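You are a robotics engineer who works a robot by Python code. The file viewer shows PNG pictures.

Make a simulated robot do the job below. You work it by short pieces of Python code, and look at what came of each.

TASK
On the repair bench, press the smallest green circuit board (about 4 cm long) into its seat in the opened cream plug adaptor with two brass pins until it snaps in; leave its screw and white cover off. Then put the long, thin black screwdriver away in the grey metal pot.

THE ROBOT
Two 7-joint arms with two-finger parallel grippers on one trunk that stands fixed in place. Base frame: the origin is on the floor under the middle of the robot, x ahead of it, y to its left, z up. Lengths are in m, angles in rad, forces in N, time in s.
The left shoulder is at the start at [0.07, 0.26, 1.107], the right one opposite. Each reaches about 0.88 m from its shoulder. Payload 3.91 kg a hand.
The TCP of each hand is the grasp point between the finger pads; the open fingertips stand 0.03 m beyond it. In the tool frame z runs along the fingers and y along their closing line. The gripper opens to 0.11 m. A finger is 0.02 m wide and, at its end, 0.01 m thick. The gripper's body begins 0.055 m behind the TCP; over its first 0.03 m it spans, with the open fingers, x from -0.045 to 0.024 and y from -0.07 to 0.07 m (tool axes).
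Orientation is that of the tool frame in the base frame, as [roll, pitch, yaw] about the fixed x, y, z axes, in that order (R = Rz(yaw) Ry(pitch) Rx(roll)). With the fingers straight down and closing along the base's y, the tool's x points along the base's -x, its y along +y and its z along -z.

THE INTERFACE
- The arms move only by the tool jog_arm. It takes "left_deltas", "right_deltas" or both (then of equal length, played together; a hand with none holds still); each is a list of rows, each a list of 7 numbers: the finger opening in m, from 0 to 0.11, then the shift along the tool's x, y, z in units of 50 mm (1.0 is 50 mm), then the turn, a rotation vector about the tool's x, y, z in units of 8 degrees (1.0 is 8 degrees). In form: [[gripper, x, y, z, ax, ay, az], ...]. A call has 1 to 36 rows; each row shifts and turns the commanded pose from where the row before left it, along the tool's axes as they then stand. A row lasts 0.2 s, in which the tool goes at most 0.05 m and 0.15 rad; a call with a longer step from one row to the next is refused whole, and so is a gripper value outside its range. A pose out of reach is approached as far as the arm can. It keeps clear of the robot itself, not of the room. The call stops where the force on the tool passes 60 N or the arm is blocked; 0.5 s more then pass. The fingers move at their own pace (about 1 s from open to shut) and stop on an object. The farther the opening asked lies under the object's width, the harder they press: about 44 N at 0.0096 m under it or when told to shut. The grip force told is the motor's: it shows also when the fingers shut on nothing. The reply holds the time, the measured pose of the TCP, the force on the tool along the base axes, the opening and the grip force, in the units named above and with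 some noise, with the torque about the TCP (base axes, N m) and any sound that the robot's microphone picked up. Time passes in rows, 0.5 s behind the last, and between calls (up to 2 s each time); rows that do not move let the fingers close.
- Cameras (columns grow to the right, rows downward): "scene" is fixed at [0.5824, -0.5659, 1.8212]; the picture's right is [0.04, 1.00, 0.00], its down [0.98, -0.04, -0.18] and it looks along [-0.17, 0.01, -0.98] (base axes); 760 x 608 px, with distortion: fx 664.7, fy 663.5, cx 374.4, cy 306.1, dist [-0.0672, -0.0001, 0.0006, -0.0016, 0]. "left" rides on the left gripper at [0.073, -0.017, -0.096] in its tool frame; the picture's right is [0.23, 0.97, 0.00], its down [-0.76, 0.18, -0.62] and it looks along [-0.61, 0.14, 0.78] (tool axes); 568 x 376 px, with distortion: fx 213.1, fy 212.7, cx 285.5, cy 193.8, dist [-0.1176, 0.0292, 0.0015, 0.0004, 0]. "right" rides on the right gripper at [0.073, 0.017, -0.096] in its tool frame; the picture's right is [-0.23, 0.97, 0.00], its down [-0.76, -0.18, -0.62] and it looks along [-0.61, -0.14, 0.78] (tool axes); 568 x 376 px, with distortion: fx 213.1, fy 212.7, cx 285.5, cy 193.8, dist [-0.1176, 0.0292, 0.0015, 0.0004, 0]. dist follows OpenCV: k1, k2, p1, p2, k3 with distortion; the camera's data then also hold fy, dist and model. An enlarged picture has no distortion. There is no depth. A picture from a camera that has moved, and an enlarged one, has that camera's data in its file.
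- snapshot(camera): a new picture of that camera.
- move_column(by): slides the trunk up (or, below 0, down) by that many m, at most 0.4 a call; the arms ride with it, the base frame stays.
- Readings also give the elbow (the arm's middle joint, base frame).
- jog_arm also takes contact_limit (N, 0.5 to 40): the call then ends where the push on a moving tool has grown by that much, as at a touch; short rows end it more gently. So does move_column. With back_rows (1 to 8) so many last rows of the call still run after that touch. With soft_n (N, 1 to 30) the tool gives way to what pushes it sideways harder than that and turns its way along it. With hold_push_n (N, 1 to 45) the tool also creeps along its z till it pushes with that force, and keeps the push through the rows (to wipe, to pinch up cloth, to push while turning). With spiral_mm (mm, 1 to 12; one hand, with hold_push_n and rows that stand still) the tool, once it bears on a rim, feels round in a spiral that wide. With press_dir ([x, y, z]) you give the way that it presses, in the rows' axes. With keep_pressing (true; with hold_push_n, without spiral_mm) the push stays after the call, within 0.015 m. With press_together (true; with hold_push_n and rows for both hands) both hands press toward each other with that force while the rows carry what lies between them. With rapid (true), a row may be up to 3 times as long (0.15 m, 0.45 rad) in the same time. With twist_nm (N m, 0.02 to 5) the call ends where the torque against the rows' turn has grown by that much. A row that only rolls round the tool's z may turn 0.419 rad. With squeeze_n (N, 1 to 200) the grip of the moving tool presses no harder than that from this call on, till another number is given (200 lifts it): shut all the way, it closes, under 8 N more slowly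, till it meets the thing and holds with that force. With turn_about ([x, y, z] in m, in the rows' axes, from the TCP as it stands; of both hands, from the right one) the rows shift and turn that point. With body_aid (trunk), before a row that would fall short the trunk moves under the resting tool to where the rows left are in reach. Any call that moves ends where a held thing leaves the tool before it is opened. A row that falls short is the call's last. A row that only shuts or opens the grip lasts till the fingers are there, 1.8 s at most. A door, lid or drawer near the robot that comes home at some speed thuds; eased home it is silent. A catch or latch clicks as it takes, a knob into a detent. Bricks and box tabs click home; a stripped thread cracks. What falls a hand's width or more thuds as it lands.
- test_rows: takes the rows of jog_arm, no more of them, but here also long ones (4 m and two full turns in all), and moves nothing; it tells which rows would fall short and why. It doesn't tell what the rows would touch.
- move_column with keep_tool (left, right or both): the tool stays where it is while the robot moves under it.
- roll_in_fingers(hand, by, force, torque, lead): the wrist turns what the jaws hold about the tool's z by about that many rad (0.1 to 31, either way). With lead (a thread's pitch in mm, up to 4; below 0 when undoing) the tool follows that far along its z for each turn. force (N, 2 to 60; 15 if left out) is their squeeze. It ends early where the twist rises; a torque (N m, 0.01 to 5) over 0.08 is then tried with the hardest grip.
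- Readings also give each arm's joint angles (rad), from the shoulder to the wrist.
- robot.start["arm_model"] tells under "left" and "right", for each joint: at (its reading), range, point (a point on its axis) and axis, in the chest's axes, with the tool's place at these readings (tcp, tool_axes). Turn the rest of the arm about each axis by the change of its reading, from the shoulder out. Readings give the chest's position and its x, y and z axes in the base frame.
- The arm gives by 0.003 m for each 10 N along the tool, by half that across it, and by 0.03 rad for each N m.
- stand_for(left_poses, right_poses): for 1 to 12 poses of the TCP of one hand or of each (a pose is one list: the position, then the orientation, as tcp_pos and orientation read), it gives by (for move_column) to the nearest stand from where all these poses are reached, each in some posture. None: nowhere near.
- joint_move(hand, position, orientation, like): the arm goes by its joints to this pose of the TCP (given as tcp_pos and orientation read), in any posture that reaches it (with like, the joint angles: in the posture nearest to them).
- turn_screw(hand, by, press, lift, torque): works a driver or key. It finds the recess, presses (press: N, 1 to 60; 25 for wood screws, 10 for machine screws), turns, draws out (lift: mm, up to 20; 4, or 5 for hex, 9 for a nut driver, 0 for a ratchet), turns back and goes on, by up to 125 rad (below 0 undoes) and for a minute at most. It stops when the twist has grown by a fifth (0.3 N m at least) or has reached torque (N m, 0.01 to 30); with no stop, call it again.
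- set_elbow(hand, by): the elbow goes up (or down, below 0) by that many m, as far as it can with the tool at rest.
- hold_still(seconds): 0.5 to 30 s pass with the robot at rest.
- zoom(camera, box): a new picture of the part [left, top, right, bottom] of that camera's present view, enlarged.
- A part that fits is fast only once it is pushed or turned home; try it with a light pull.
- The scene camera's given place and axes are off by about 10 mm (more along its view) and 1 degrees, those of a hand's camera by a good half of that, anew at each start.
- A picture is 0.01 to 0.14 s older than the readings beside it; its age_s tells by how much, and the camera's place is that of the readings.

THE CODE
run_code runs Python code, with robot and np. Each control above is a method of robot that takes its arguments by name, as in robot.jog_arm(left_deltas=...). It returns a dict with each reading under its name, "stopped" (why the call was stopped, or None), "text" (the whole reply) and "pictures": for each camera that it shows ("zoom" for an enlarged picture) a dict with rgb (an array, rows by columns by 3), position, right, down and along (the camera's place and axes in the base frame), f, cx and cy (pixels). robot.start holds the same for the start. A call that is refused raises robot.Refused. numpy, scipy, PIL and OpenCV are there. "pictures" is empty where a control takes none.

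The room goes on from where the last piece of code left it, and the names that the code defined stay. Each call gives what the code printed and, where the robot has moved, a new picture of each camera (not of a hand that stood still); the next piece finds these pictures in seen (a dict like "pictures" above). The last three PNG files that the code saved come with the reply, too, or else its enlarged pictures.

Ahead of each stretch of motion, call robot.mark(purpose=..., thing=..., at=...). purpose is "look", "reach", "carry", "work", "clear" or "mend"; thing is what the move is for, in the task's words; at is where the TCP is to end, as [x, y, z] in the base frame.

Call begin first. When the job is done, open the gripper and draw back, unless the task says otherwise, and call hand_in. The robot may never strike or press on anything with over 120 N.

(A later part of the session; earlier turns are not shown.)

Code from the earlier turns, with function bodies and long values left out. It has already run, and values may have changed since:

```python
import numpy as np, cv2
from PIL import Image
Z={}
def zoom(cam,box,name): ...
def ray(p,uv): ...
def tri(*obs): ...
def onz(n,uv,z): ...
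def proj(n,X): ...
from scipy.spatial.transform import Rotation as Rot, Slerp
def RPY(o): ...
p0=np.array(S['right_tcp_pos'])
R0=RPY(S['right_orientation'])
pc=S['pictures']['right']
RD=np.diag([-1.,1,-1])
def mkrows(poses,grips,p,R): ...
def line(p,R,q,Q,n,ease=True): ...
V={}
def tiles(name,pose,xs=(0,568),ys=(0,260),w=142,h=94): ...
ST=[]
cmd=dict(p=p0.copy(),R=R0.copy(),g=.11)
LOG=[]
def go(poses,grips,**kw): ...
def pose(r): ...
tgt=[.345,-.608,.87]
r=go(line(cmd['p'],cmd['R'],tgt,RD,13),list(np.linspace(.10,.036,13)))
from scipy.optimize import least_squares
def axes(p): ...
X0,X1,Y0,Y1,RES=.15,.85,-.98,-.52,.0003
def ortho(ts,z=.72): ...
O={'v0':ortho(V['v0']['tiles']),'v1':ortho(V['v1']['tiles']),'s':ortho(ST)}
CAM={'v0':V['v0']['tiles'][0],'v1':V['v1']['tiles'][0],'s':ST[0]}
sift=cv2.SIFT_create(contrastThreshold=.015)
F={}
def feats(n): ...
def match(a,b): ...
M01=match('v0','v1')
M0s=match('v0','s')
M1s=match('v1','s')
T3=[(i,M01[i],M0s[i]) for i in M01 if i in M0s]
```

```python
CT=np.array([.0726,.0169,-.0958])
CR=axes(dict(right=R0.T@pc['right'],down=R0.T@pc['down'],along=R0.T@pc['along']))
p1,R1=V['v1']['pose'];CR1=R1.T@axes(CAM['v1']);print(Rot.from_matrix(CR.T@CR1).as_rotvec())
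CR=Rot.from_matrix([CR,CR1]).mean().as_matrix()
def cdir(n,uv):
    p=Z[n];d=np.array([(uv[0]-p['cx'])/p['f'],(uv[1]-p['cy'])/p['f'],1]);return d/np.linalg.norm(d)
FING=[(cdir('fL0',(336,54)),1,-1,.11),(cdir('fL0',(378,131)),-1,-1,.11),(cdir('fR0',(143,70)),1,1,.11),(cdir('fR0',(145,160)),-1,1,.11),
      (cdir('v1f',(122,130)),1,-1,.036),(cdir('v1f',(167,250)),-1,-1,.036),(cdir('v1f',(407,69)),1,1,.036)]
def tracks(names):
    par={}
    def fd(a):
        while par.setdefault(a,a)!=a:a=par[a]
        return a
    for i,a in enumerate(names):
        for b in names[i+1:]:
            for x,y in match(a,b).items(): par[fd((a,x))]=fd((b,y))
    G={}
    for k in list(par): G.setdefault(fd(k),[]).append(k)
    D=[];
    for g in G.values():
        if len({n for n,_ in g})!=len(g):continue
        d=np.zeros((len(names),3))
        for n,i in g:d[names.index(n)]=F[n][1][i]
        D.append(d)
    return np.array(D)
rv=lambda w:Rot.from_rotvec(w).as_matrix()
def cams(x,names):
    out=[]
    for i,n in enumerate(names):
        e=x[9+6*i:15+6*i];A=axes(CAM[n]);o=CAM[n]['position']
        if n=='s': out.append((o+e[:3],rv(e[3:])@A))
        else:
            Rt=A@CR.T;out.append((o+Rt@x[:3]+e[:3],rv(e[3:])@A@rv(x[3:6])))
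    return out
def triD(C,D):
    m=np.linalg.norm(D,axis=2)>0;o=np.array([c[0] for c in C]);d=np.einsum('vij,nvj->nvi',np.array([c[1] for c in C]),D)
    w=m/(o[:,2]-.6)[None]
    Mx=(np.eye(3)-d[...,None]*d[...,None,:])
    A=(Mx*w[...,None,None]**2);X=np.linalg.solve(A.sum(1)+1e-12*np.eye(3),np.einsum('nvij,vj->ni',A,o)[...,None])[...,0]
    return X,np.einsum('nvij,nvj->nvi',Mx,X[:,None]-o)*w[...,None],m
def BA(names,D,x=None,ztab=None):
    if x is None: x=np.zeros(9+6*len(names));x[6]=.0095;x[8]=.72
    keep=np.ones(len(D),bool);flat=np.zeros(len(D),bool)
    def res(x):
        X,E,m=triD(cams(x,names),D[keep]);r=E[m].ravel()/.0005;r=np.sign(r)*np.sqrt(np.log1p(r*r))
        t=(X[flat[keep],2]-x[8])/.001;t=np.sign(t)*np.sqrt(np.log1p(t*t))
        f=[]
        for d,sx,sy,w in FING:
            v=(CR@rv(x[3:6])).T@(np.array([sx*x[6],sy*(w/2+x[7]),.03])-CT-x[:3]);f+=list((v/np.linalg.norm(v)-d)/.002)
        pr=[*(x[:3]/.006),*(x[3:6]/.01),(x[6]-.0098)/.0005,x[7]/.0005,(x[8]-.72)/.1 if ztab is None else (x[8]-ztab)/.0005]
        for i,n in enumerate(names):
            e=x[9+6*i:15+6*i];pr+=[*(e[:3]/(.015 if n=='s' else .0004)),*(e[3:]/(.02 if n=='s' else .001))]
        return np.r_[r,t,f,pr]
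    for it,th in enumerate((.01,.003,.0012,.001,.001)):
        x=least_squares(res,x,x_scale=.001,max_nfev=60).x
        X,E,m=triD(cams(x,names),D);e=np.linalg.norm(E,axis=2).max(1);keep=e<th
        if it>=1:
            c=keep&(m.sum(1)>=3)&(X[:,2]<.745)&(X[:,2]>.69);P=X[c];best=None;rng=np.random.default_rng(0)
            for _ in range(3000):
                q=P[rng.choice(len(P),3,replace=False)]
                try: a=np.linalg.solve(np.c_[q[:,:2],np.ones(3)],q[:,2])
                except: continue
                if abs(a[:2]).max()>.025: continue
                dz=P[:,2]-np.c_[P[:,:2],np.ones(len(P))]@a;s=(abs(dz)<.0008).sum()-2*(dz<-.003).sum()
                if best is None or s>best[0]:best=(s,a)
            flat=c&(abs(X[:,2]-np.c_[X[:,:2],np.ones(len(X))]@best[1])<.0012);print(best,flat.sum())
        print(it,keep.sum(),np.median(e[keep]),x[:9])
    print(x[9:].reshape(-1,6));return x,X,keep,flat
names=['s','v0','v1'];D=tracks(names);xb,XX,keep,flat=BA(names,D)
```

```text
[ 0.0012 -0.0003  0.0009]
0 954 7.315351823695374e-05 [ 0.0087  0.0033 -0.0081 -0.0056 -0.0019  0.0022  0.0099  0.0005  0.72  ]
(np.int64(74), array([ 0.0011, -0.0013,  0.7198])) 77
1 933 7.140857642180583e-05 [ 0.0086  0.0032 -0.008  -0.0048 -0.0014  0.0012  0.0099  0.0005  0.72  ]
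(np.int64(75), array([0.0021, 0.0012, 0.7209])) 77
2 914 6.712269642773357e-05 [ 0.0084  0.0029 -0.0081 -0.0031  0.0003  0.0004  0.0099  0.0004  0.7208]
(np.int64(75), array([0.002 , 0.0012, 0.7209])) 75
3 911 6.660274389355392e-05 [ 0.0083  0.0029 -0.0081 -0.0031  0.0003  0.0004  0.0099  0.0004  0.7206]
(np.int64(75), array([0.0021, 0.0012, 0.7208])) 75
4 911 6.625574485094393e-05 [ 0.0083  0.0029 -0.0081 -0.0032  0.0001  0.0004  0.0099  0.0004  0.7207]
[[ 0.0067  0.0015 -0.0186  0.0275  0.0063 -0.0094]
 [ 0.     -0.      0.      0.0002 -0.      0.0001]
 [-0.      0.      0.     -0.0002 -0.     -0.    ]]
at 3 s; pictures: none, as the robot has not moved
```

```python
def corr(p):
    if isinstance(p,str): p=Z[p]
    for n,c in zip(names,cams(xb,names)):
        if np.linalg.norm(CAM[n]['position']-p['position'])<1e-6: o,A=c;break
    else:
        A=axes(p);o=p['position']+A@CR.T@xb[:3];A=A@rv(xb[3:6])
    return {**p,'position':o,'right':A[:,0],'down':A[:,1],'along':A[:,2]}
def T(*obs): return tri(*[(corr(n),uv) for n,uv in obs])
PT=dict(
 bTL=[('z5',(274,133)),('r3',(205,82)),('v1b',(178,70))],bTR=[('z5',(460,125)),('r3',(293,55)),('v1b',(318,33))],
 bBR=[('z5',(476,483)),('r3',(367,272)),('v1b',(378,315))],bBL=[('z5',(289,491)),('r3',(286,296)),('v1b',(251,345))],
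 hole=[('z5',(380,444)),('r3',(317,260)),('v1b',(306,300))],
 tTL=[('z5',(365,232)),('r3',(265,145)),('v1b',(268,166))],tTR=[('z5',(445,229)),('r3',(305,133)),('v1b',(328,150))],
 tBR=[('z5',(448,309)),('r3',(320,180)),('v1b',(340,209))],tBL=[('z5',(368,312)),('r3',(282,192)),('v1b',(282,224))],
 cap=[('z5',(320,174)),('r3',(231,115)),('v1b',(223,126))],led=[('z5',(420,161)),('r3',(278,89)),('v1b',(296,84))],ind=[('z5',(430,367)),('r3',(324,212)),('v1b',(332,241))],ic=[('z5',(322,364)),('r3',(274,222)),('v1b',(255,253))],
 aTL=[('z4',(227,144)),('r4',(194,131)),('v1a',(184,87))],aBL=[('z4',(249,518)),('r4',(278,345)),('v1a',(257,333))],
 aTR=[('z4',(503,149)),('r4',(348,103))],aBR=[('z4',(461,522)),('r4',(385,327))],
 boss=[('z4',(358,460)),('r4',(324,296)),('v1a',(333,268))],boss2=[('z4',(269,189)),('r4',(226,153)),('v1a',(228.5,110))],
 postL=[('z4',(314,271)),('r4',(268,192)),('v1a',(277,148))],postR=[('z4',(412,272)),('r4',(321,183))],
 ribL0=[('z4',(290,225)),('r4',(245,172)),('v1a',(252,133))],ribL1=[('z4',(269,453)),('r4',(276,304)),('v1a',(263,284))],
 ribR0=[('z4',(436,264)),('r4',(334,177))],ribR1=[('z4',(447,456)),('r4',(368,289))],knob=[('z4',(445,206)),('r4',(325,147))],
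 U=[('z4',(353,239)),('r4',(279,175))],pot=[('z3',(371,312)),('r2',(285,257))])
for k,o in PT.items(): print(k,*T(*o))
```

```text
bTL [ 0.3158 -0.6192  0.7211] [0.1, 0.1, 0.0]
bTR [ 0.3157 -0.5986  0.7207] [0.1, 0.2, 0.2]
bBR [ 0.3565 -0.5985  0.7213] [0.0, 0.1, 0.0]
bBL [ 0.3565 -0.6189  0.7212] [0.3, 0.3, 0.1]
hole [ 0.3517 -0.6088  0.7212] [0.1, 0.2, 0.1]
tTL [ 0.3293 -0.6092  0.7286] [0.1, 0.2, 0.1]
tTR [ 0.3293 -0.6003  0.7276] [0.3, 0.5, 0.3]
tBR [ 0.338  -0.6005  0.7267] [0.1, 0.2, 0.1]
tBL [ 0.338  -0.6094  0.7274] [0.0, 0.0, 0.0]
cap [ 0.3226 -0.614   0.729 ] [0.1, 0.1, 0.1]
led [ 0.3206 -0.6031  0.7249] [0.1, 0.1, 0.0]
ind [ 0.3435 -0.603   0.7227] [0.1, 0.1, 0.0]
ic [ 0.3426 -0.6148  0.7226] [0.1, 0.2, 0.1]
aTL [ 0.4136 -0.6164  0.7452] [0.0, 0.1, 0.2]
aBL [ 0.4785 -0.6149  0.7455] [0.2, 0.0, 0.2]
aTR [ 0.4168 -0.5688  0.7452] [0.1, 0.1]
aBR [ 0.481  -0.579   0.7459] [0.1, 0.1]
boss [ 0.4688 -0.5962  0.74  ] [0.0, 0.1, 0.1]
boss2 [ 0.4216 -0.6096  0.7439] [0.0, 0.1, 0.0]
postL [ 0.4356 -0.6024  0.7395] [0.1, 0.0, 0.1]
postR [ 0.4367 -0.5855  0.7401] [0.1, 0.1]
ribL0 [ 0.428  -0.6062  0.7436] [0.0, 0.1, 0.0]
ribL1 [ 0.4671 -0.6113  0.7431] [0.1, 0.2, 0.2]
ribR0 [ 0.4358 -0.5811  0.7407] [0.3, 0.3]
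ribR1 [ 0.4692 -0.581   0.7433] [0.1, 0.1]
knob [ 0.4264 -0.5793  0.7463] [0.0, 0.0]
U [ 0.431  -0.5956  0.7451] [0.3, 0.3]
pot [ 0.6771 -0.6773  0.8595] [0.4, 0.4]
at 3 s; pictures: none, as the robot has not moved
```

```python
def tcp_from(p):
    A=axes(p);Rt=A@CR.T;return p['position']-Rt@CT,Rt
def Rz(deg): return Rot.from_euler('z',deg,degrees=True).as_matrix()
cmd['p'],_=tcp_from(CAM['v1']);print(cmd['p'],Rot.from_matrix(_@RD.T).as_rotvec())
tgt=[.338,-.6049,.773]
robot.mark(purpose='reach',thing='smallest green circuit board',at=tgt)
r=go(line(cmd['p'],cmd['R'],tgt,Rz(.25)@RD,7),list(np.linspace(.033,.02,7)))
tiles('v2',pose(r));CAM['v2']=V['v2']['tiles'][0];print(tcp_from(CAM['v2']))
zoom('right',[250,120,345,183],'v2b')
zoom('right',[235,125,355,235],'v2f')
zoom('right',[255,0,365,130],'v2s')
```

```text
[ 0.348  -0.6086  0.8697] [ 0.0009 -0.0004 -0.    ]
t: 5.3
right_tcp_pos: [0.3372, -0.6065, 0.7722]
right_orientation: [3.141, 0.001, -3.136]
right_wrist_force: [0.2, -0.2, 0.1]
right_ft_torque: [-0.03, 0.01, 0.03]
right_width: 0.0196
right_gripper_force: 0.0
right_joint angles: [-0.515, 1.81, -0.04, 1.831, -0.972, 0.063, 1.906]
right_elbow: [0.1427, -0.6298, 1.1713]
right joints allow a turn about the tool's z of: [1.047, -5.236]
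trunk travel left (down, up): [-0.617, 0.323]
chest position: [0.0008, 0.0008, 1.1081]
chest axes: [[1.0, 0.0, -0.0003], [0.0, 1.0, 0.0003], [0.0003, -0.0003, 1.0]]
stopped None cmd [ 0.338  -0.6049  0.773 ]
v2 15
(array([ 0.3358, -0.606 ,  0.7725]), array([[-1.    , -0.0041, -0.    ],
       [-0.0041,  1.    ,  0.0027],
       [-0.    ,  0.0027, -1.    ]]))
v2b (377, 568, 3) {'position': array([ 0.2631, -0.5897,  0.8683]), 'right': array([0.2234, 0.9747, 0.0018]), 'down': array([ 0.7613, -0.1756,  0.6242]), 'along': array([ 0.6087, -0.1381, -0.7813]), 'f': 1234.4, 'cx': 212.1, 'cy': 438.9, 'age_s': 0.097}
v2f (377, 568, 3) {'position': array([ 0.2631, -0.5897,  0.8683]), 'right': array([0.2234, 0.9747, 0.0018]), 'down': array([ 0.7613, -0.1756,  0.6242]), 'along': array([ 0.6087, -0.1381, -0.7813]), 'f': 712.0, 'cx': 251.0, 'cy': 236.4, 'age_s': 0.097}
v2s (377, 568, 3) {'position': array([ 0.2631, -0.5897,  0.8683]), 'right': array([0.2234, 0.9747, 0.0018]), 'down': array([ 0.7613, -0.1756,  0.6242]), 'along': array([ 0.6087, -0.1381, -0.7813]), 'f': 528.4, 'cx': 216.2, 'cy': 537.1, 'age_s': 0.097}
at 5 s; pictures: scene, right, v2b.png, v2f.png, v2s.png
```

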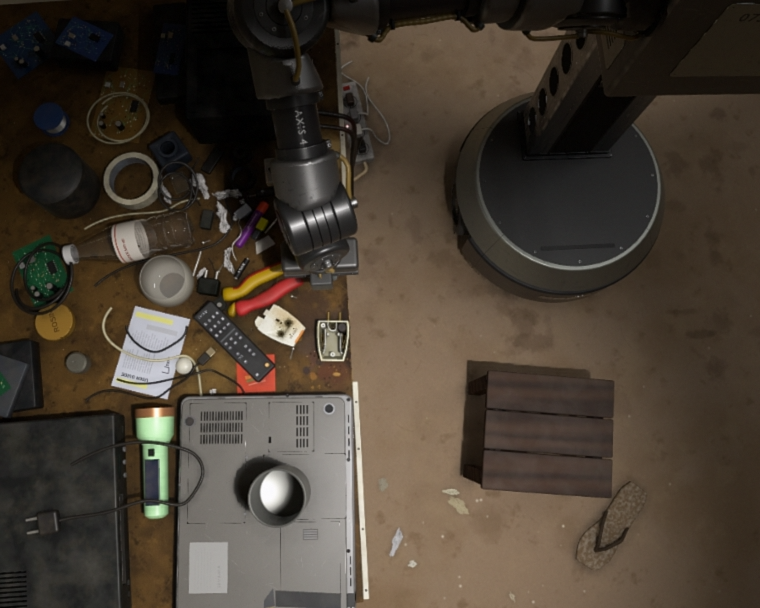

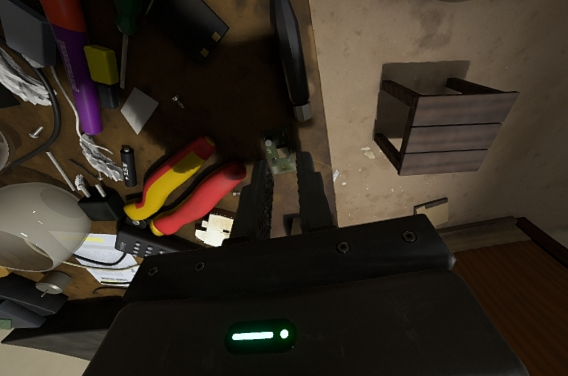

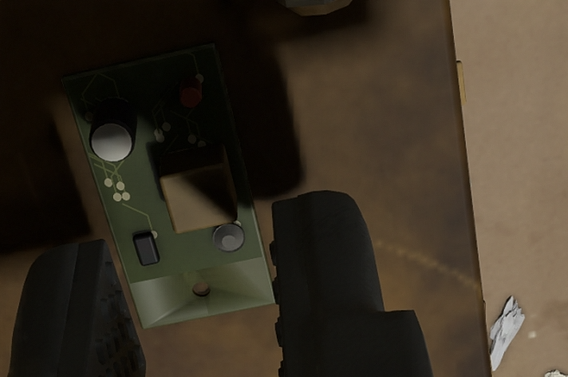

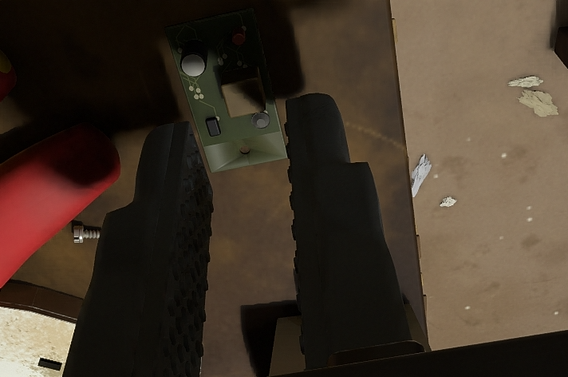

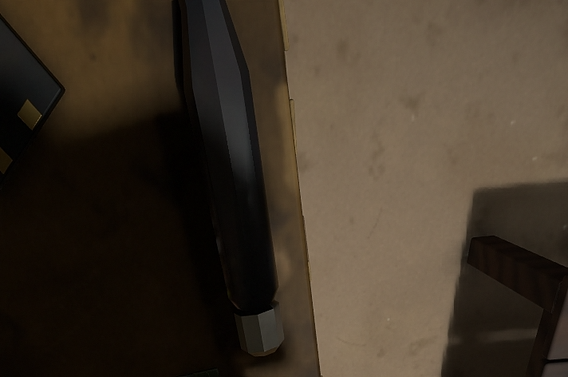

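```python
O['v2']=ortho(V['v2']['tiles']);feats('v2')
FING+= [(cdir('v2b',(104,239)),1,-1,.02),(cdir('v2b',(272,201)),1,1,.02)]
names=['s','v0','v1','v2'];D=tracks(names);xb,XX,keep,flat=BA(names,D,np.r_[xb,np.zeros(6)])
def toolpose(p):
    c=corr(p);A=axes(c);Rt=A@(CR@rv(xb[3:6])).T;return c['position']-Rt@(CT+xb[:3]),Rt
for n in names[1:]:
    p,R=toolpose(CAM[n]);print(n,p,Rot.from_matrix(R@RD.T).as_rotvec(),V[n]['pose'][0],tcp_from(CAM[n])[0])
for k,uv in dict(bTL=(62,76),bTR=(214,43),bBL=(144,328),hole=(201.5,288),tTL=(159,178),tTR=(226,163),tBR=(238,218),tBL=(176,233),cap=(112,142.5),led=(191,96),ind=(229,237),ic=(147,249)).items(): PT[k].append(('v2b',uv))
W={}
for k,o in PT.items(): W[k],e=T(*o);print(k,W[k],e)
def tooluv(n,uv,z):
    o=CT+xb[:3];d=CR@rv(xb[3:6])@cdir(n,uv);return o+d*(z-o[2])/d[2]
for uv in[(104,239),(272,201),(325,191),(345,193)]: print(tooluv('v2b',uv,.03))
def orth(n,c,z,half=(.04,.03),res=.0001,yaw=0):
    p=corr(n);xs=np.arange(-half[0],half[0],res);ys=np.arange(-half[1],half[1],res)
    G=np.stack([*np.meshgrid(xs,ys,indexing='ij'),np.zeros((len(xs),len(ys)))],-1)@Rz(yaw).T+[c[0],c[1],z]
    q=(G-p['position'])@axes(p)
    return cv2.remap(p['rgb'],(q[...,0]/q[...,2]*p['f']+p['cx']).astype('f4'),(q[...,1]/q[...,2]*p['f']+p['cy']).astype('f4'),cv2.INTER_CUBIC)
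def gam(a,g=.55): return (255*(a/255.)**g).astype('u1')
c=W['boss']+Rz(-3.9)@[-.02,0,0];ims=[]
for n in('z4','r4','v1a'):
    a=orth(n,c,.7433,yaw=-3.9).copy();cv2.rectangle(a,(300-102,600-359),(300+102,600+48),(0,255,0),1);cv2.circle(a,(300,600),12,(255,0,0),1)
    for s in(-1,1): cv2.rectangle(a,(340+s*44,420-60),(340+s*144,420+140),(255,0,255),1)
    ims.append(a)
Image.fromarray(np.hstack(ims)).save('o.png')
Image.fromarray(gam(Z['v2b']['rgb'])).resize((1136,754),Image.BICUBIC).save('o2.png')
```

```text
0 1111 8.408500109923976e-05 [ 0.0085  0.0034 -0.0089 -0.0023 -0.0027  0.0012  0.0099  0.0006  0.72  ]
(np.int64(110), array([-0.0007, -0.0001,  0.7204])) 115
1 1076 7.961202936291527e-05 [ 0.0083  0.0032 -0.0088 -0.0012 -0.0017 -0.0001  0.0099  0.0006  0.72  ]
(np.int64(108), array([-0.001 ,  0.0002,  0.7205])) 112
2 1051 7.748054759296964e-05 [ 0.0083  0.0032 -0.0086 -0.0017 -0.0015  0.0003  0.0099  0.0006  0.7198]
(np.int64(104), array([-0.004 , -0.0008,  0.7206])) 110
3 1047 7.569092484520819e-05 [ 0.0082  0.0031 -0.0085 -0.0017 -0.0014  0.0002  0.0099  0.0005  0.7196]
(np.int64(104), array([-0.0037, -0.0008,  0.7206])) 110
4 1047 7.486328567934279e-05 [ 0.0083  0.0032 -0.0085 -0.0019 -0.0015  0.0004  0.0099  0.0005  0.7196]
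[[ 0.0083  0.0028 -0.0173  0.0256  0.0082 -0.0103]
 [ 0.      0.0001  0.0001  0.0003  0.0002 -0.0001]
 [-0.0009 -0.0004 -0.0004  0.0001  0.0005 -0.0004]
 [ 0.0009  0.0004  0.0004 -0.0003 -0.0007  0.0005]]
v0 [ 0.4169 -0.475   1.1838] [0.0006 0.0006 0.0008] [ 0.4165 -0.4747  1.1842] [ 0.4169 -0.4751  1.1838]
v1 [ 0.3471 -0.6091  0.8692] [ 0.001   0.     -0.0004] [ 0.3473 -0.6091  0.8692] [ 0.348  -0.6086  0.8697]
v2 [ 0.3367 -0.6057  0.7729] [ 0.0024 -0.0007  0.0046] [ 0.3372 -0.6065  0.7722] [ 0.3358 -0.606   0.7725]
bTL [ 0.3145 -0.6199  0.72  ] [0.1, 0.1, 0.2, 0.1]
bTR [ 0.3146 -0.5992  0.7199] [0.1, 0.3, 0.1, 0.2]
bBR [ 0.3554 -0.5991  0.7203] [0.1, 0.1, 0.0]
bBL [ 0.3554 -0.6196  0.72  ] [0.3, 0.3, 0.2, 0.1]
hole [ 0.3505 -0.6095  0.72  ] [0.2, 0.2, 0.2, 0.1]
tTL [ 0.3281 -0.6099  0.7274] [0.1, 0.2, 0.2, 0.2]
tTR [ 0.3282 -0.6009  0.7268] [0.4, 0.5, 0.2, 0.0]
tBR [ 0.3369 -0.6011  0.726 ] [0.1, 0.3, 0.0, 0.1]
tBL [ 0.3369 -0.6099  0.7267] [0.1, 0.0, 0.1, 0.1]
cap [ 0.3215 -0.6146  0.7281] [0.1, 0.1, 0.1, 0.0]
led [ 0.3194 -0.6036  0.7238] [0.1, 0.1, 0.1, 0.1]
ind [ 0.3424 -0.6036  0.7213] [0.1, 0.2, 0.2, 0.2]
ic [ 0.3415 -0.6155  0.7214] [0.2, 0.2, 0.1, 0.1]
aTL [ 0.4127 -0.6171  0.7442] [0.0, 0.2, 0.2]
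aBL [ 0.4778 -0.6156  0.7444] [0.2, 0.0, 0.2]
aTR [ 0.4159 -0.5693  0.7441] [0.1, 0.1]
aBR [ 0.4803 -0.5796  0.7448] [0.1, 0.1]
boss [ 0.4681 -0.5969  0.7389] [0.0, 0.1, 0.1]
boss2 [ 0.4207 -0.6103  0.7429] [0.0, 0.0, 0.0]
postL [ 0.4347 -0.6031  0.7385] [0.1, 0.0, 0.1]
postR [ 0.4359 -0.5861  0.739 ] [0.1, 0.1]
ribL0 [ 0.4271 -0.6068  0.7426] [0.0, 0.1, 0.1]
ribL1 [ 0.4663 -0.612   0.742 ] [0.1, 0.2, 0.2]
ribR0 [ 0.4349 -0.5817  0.7396] [0.4, 0.4]
ribR1 [ 0.4685 -0.5816  0.7422] [0.1, 0.1]
knob [ 0.4256 -0.5799  0.7453] [0.0, 0.0]
U [ 0.4301 -0.5963  0.7441] [0.3, 0.3]
pot [ 0.677  -0.6782  0.8585] [0.5, 0.5]
[ 0.0098 -0.0106  0.03  ]
[0.0102 0.0106 0.03  ]
[0.01   0.0171 0.03  ]
[0.0092 0.0194 0.03  ]
at 5 s; pictures: o.png, o2.png
```

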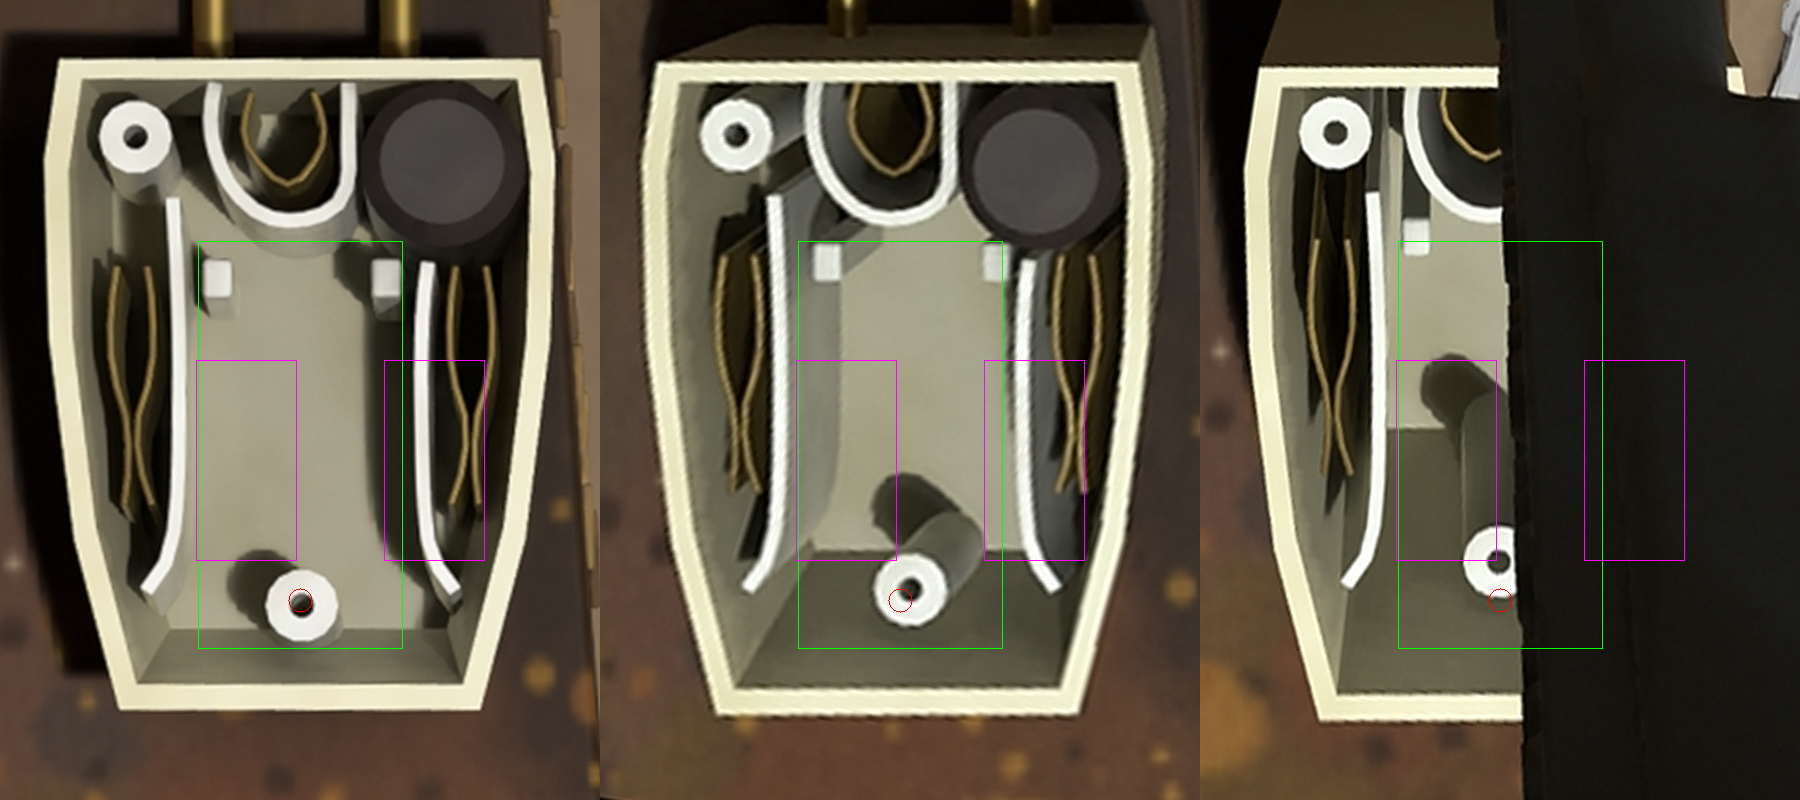

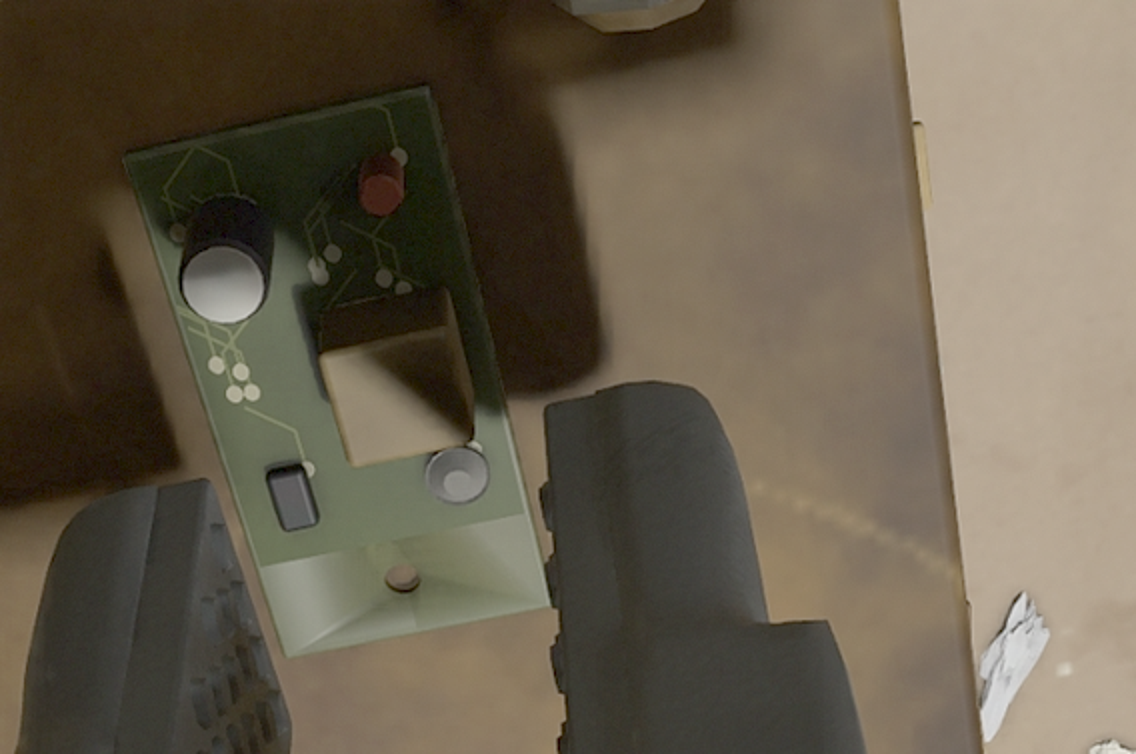

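```python
cmd['p']=toolpose(CAM['v2'])[0]
tgt=[.3363,-.6054,.7531]
robot.mark(purpose='reach',thing='smallest green circuit board',at=tgt)
r=go(line(cmd['p'],cmd['R'],tgt,cmd['R'],5),list(np.linspace(.019,.016,5)),contact_limit=4)
zoom('right',[245,135,335,195],'v3b')
Image.fromarray(gam(Z['v3b']['rgb'])).resize((1136,754),Image.BICUBIC).save('o2.png')
print(toolpose('v3b'))
for k in('bTL','bTR','cap','led','tTL','tTR','tBL','hole'): print(k,proj(corr('v3b'),W[k])*2+.5)
```

```text
t: 6.6
right_tcp_pos: [0.336, -0.6048, 0.7534]
right_orientation: [3.141, 0.0, -3.136]
right_wrist_force: [0.1, -0.2, 0.5]
right_ft_torque: [0.0, 0.03, 0.02]
right_width: 0.0165
right_gripper_force: 0.1
right_joint angles: [-0.641, 1.81, 0.021, 1.812, -0.915, 0.047, 1.904]
right_elbow: [0.15, -0.6285, 1.1604]
right joints allow a turn about the tool's z of: [1.047, -5.236]
trunk travel left (down, up): [-0.617, 0.323]
chest position: [0.0006, 0.0008, 1.1081]
chest axes: [[1.0, 0.0, -0.0001], [0.0, 1.0, 0.0004], [0.0001, -0.0004, 1.0]]
stopped None cmd [ 0.3363 -0.6054  0.7531]
v3b (377, 568, 3) {'position': array([ 0.2637, -0.5876,  0.8495]), 'right': array([0.2217, 0.9752, 0.0021]), 'down': array([ 0.7627, -0.1747,  0.6226]), 'along': array([ 0.6076, -0.1365, -0.7824]), 'f': 1312.8, 'cx': 255.7, 'cy': 368.9, 'age_s': 0.088}
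(array([ 0.3362, -0.6037,  0.7535]), array([[-1.    , -0.0059, -0.0018],
       [-0.0059,  1.    ,  0.0034],
       [ 0.0018,  0.0034, -1.    ]]))
bTL [132.7822 120.5682]
bTR [488.3929  43.5075]
cap [246.3558 278.0481]
led [430.7558 169.9436]
tTL [359.9108 357.4602]
tTR [514.2062 321.544 ]
tBL [397.9732 476.7046]
hole [460.6957 592.9184]
at 7 s; pictures: scene, right, v3b.png, o2.png
```

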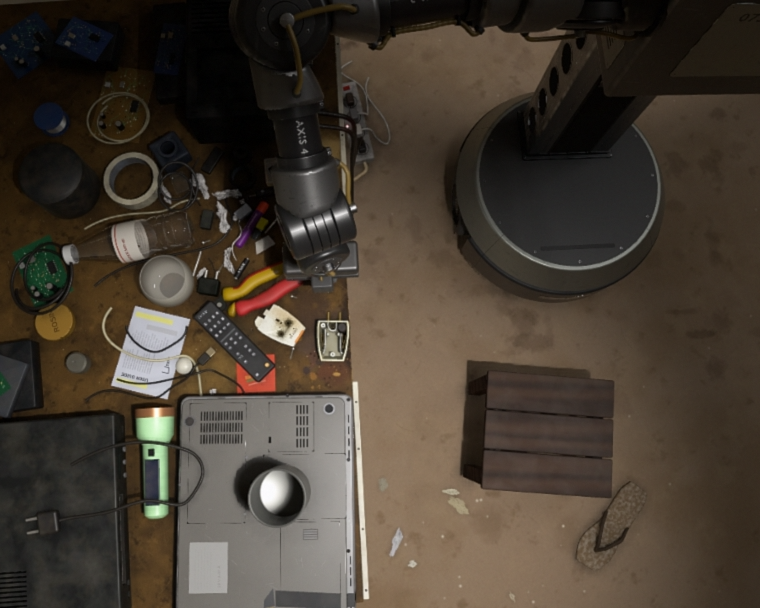

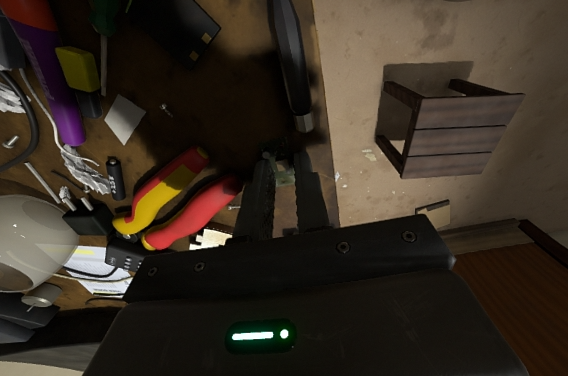

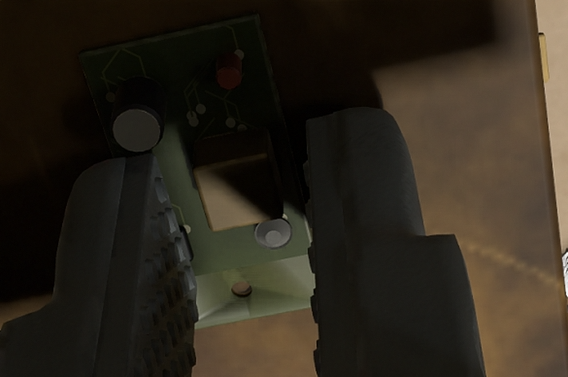

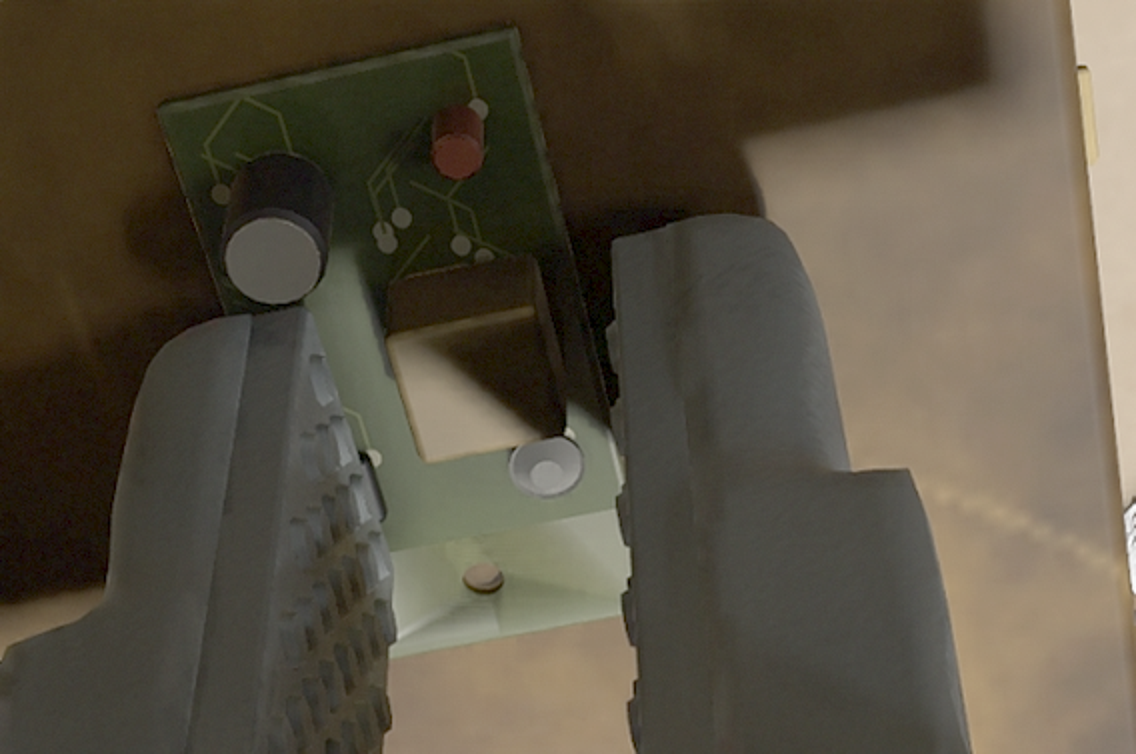

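```python
def locate(n,obs,p,R,sr=.002):
    def res(x):
        Rt=rv(x[3:])@R;o=x[:3]+Rt@(CT+xb[:3]);A=Rt@CR@rv(xb[3:6]);out=[]
        for X,uv in obs:
            v=A.T@(X-o);out+=list((v/np.linalg.norm(v)-cdir(n,uv))/.001)
        return np.r_[out,x[3:]/sr]
    s=least_squares(res,np.r_[p,0,0,0],x_scale=.001);return s.x[:3],rv(s.x[3:])@R,np.abs(s.fun).max()
h=lambda u,v:((u-.5)/2,(v-.5)/2)
obs=[(W['bTL'],h(158,107)),(W['bTR'],h(518,29)),(W['cap'],h(273,260)),(W['led'],h(458,156)),(W['tTL'],h(388,339)),(W['tBL'],h(424,462)),(W['hole'],h(483,577)),(W['ind'],h(546,470))]
p,R,e=locate('v3b',obs,cmd['p'],toolpose('v3b')[1]);print(p,Rot.from_matrix(R@RD.T).as_rotvec(),e)
for k in('cap','tTL','tTR','tBL','bTL','hole'): print(k,R.T@(W[k]-p))
```

```text
[ 0.3364 -0.6053  0.7544] [0.0035 0.0018 0.0062] 1.017608799837283
cap [ 0.0149 -0.0093  0.0263]
tTL [ 0.0082 -0.0046  0.027 ]
tTR [0.0082 0.0044 0.0276]
tBL [-0.0005 -0.0047  0.0277]
bTL [ 0.0219 -0.0146  0.0344]
hole [-0.0142 -0.0044  0.0344]
at 7 s; pictures: none, as the robot has not moved
```

```python
cmd['p']=p.copy()
tgt=[.3364,-.6054,.7531]
robot.mark(purpose='reach',thing='smallest green circuit board',at=tgt)
r=go([(np.array(tgt),cmd['R'])]*5,[.016,.016,0,0,0],squeeze_n=28)
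def big(n,box,f='o2.png',g=.55):
    Z[n]=robot.zoom(camera='right',box=box)['pictures']['zoom'];Image.fromarray(gam(Z[n]['rgb'],g)).resize((1136,754),Image.BICUBIC).save(f)
big('v4b',[245,135,335,195])
```

```text
t: 8.2
right_tcp_pos: [0.3365, -0.6044, 0.7529]
right_orientation: [-3.14, 0.002, -3.136]
right_wrist_force: [-0.6, 0.3, 3.0]
right_mean force: [-0.73, 0.3, 2.89]
right_ft_torque: [-0.01, -0.01, -0.02]
right_width: 0.0078
right_gripper_force: 30.8
right_joint angles: [-0.646, 1.81, 0.024, 1.812, -0.909, 0.04, 1.906]
right_elbow: [0.15, -0.6285, 1.1604]
right joints allow a turn about the tool's z of: [1.047, -5.236]
trunk travel left (down, up): [-0.617, 0.323]
chest position: [0.0004, 0.0012, 1.1081]
chest axes: [[1.0, 0.0, 0.0002], [0.0, 1.0, -0.0001], [-0.0002, 0.0001, 1.0]]
stopped None cmd [ 0.3364 -0.6054  0.7531]
at 8 s; pictures: scene, right, o2.png
```

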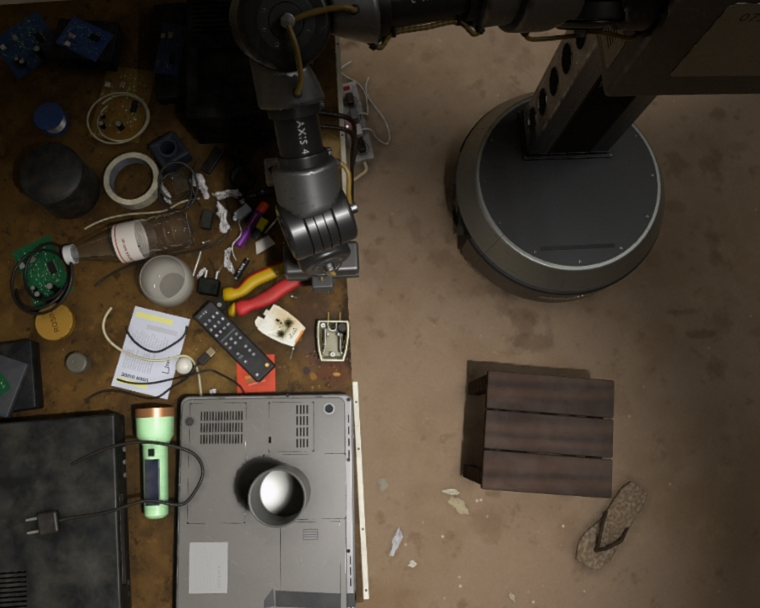

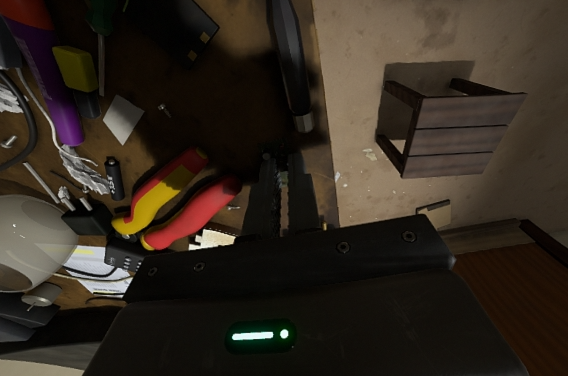

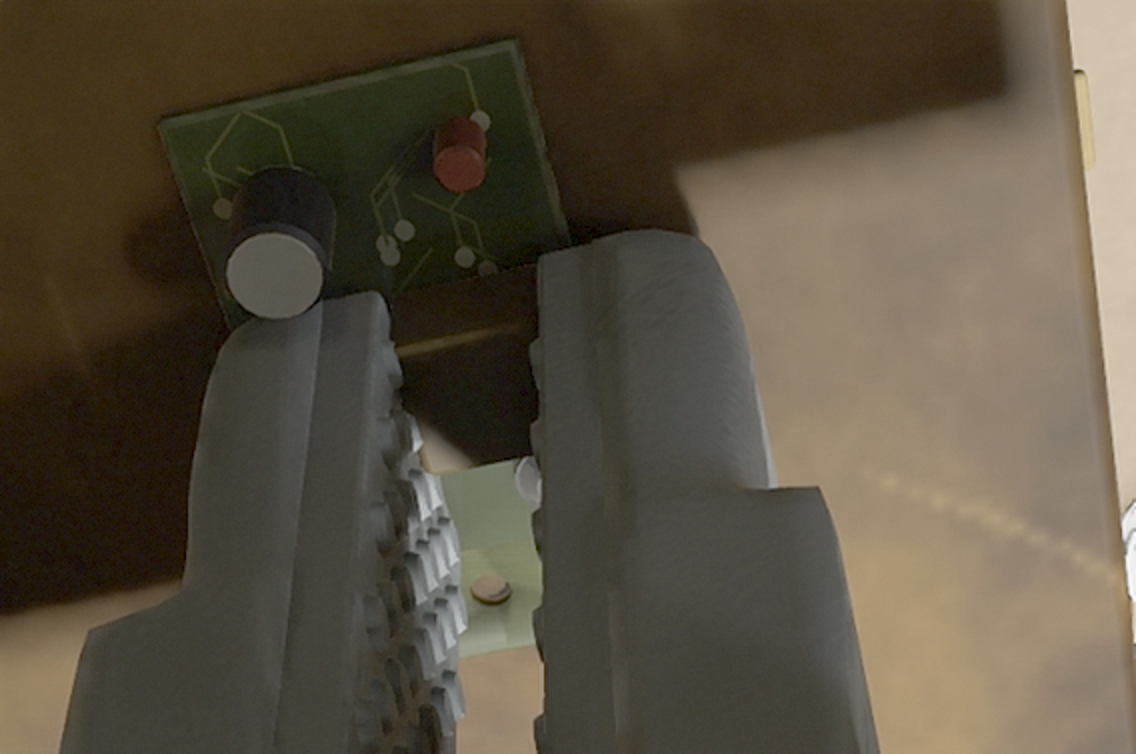

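```python
obs=[(W['bTL'],h(159,120)),(W['bTR'],h(519,40)),(W['cap'],h(275,275)),(W['led'],h(460,168)),(W['hole'],h(491,589))]
pg,Rg,e=locate('v4b',obs,cmd['p'],toolpose('v4b')[1]);print(pg,Rot.from_matrix(Rg@RD.T).as_rotvec(),e)
B={k:Rg.T@(W[k]-pg) for k in('bTL','bTR','bBL','bBR','hole','cap','led','tTL','tTR','tBL','tBR')};print(B)
from scipy.interpolate import BSpline
def curve(ctrl,n,R,Q,k=3,rot=(0,1)):
    ctrl=np.array(ctrl,float);m=len(ctrl);k=min(k,m-1);t=np.r_[np.zeros(k),np.linspace(0,1,m-k+1),np.ones(k)]
    P=BSpline(t,ctrl,k)(np.linspace(0,1,500));L=np.r_[0,np.cumsum(np.linalg.norm(np.diff(P,axis=0),axis=1))];L/=L[-1]
    w=Rot.from_matrix(R.T@Q).as_rotvec();out=[]
    for i in range(1,n+1):
        s=i/n;s=s*s*(3-2*s);a=np.clip((s-rot[0])/(rot[1]-rot[0]),0,1)
        out.append((np.array([np.interp(s,L,P[:,j]) for j in range(3)]),R@rv(w*a)))
    return out
Q=Rz(-4.1)@cmd['R'];tgt=W['boss']-Rz(-4.1)@Rg@B['hole'];tgt[2]=.784;print(tgt)
cmd['p']=pg.copy()
robot.mark(purpose='carry',thing='smallest green circuit board',at=list(tgt))
r=go(curve([pg,pg+[0,0,.04],pg+[.02,0,.056],[tgt[0]-.01,tgt[1],.809],tgt+[0,0,.012],tgt],13,cmd['R'],Q),0)
big('v5b',[225,115,360,205])
```

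```text
[ 0.3361 -0.6054  0.7531] [-0.0011 -0.0029  0.0034] 1.1259729486554644
{'bTL': array([ 0.0217, -0.0144,  0.0331]), 'bTR': array([0.0216, 0.0063, 0.0331]), 'bBL': array([-0.0192, -0.0143,  0.0331]), 'bBR': array([-0.0192,  0.0063,  0.0328]), 'hole': array([-0.0143, -0.0041,  0.0331]), 'cap': array([ 0.0148, -0.0091,  0.025 ]), 'led': array([0.0168, 0.0018, 0.0292]), 'tTL': array([ 0.0081, -0.0045,  0.0256]), 'tTR': array([0.008 , 0.0046, 0.0262]), 'tBL': array([-0.0007, -0.0045,  0.0264]), 'tBR': array([-0.0007,  0.0043,  0.027 ])}
[ 0.454  -0.5918  0.784 ]
t: 11.2
right_tcp_pos: [0.4545, -0.5923, 0.7827]
right_orientation: [3.141, -0.004, 3.075]
right_wrist_force: [-0.4, 0.1, 0.6]
right_ft_torque: [0.0, 0.0, 0.04]
right_width: 0.0078
right_gripper_force: 30.5
right_joint angles: [-1.005, 2.131, 0.293, 1.55, -0.794, 0.304, 2.11]
right_elbow: [0.2615, -0.5742, 1.1936]
right joints allow a turn about the tool's z of: [0.873, -5.411]
trunk travel left (down, up): [-0.617, 0.323]
chest position: [0.0007, 0.0008, 1.1078]
chest axes: [[1.0, 0.0, -0.0002], [0.0, 1.0, 0.0003], [0.0002, -0.0003, 1.0]]
stopped None cmd [ 0.454  -0.5918  0.784 ]
at 11 s; pictures: scene, right, o2.png
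```

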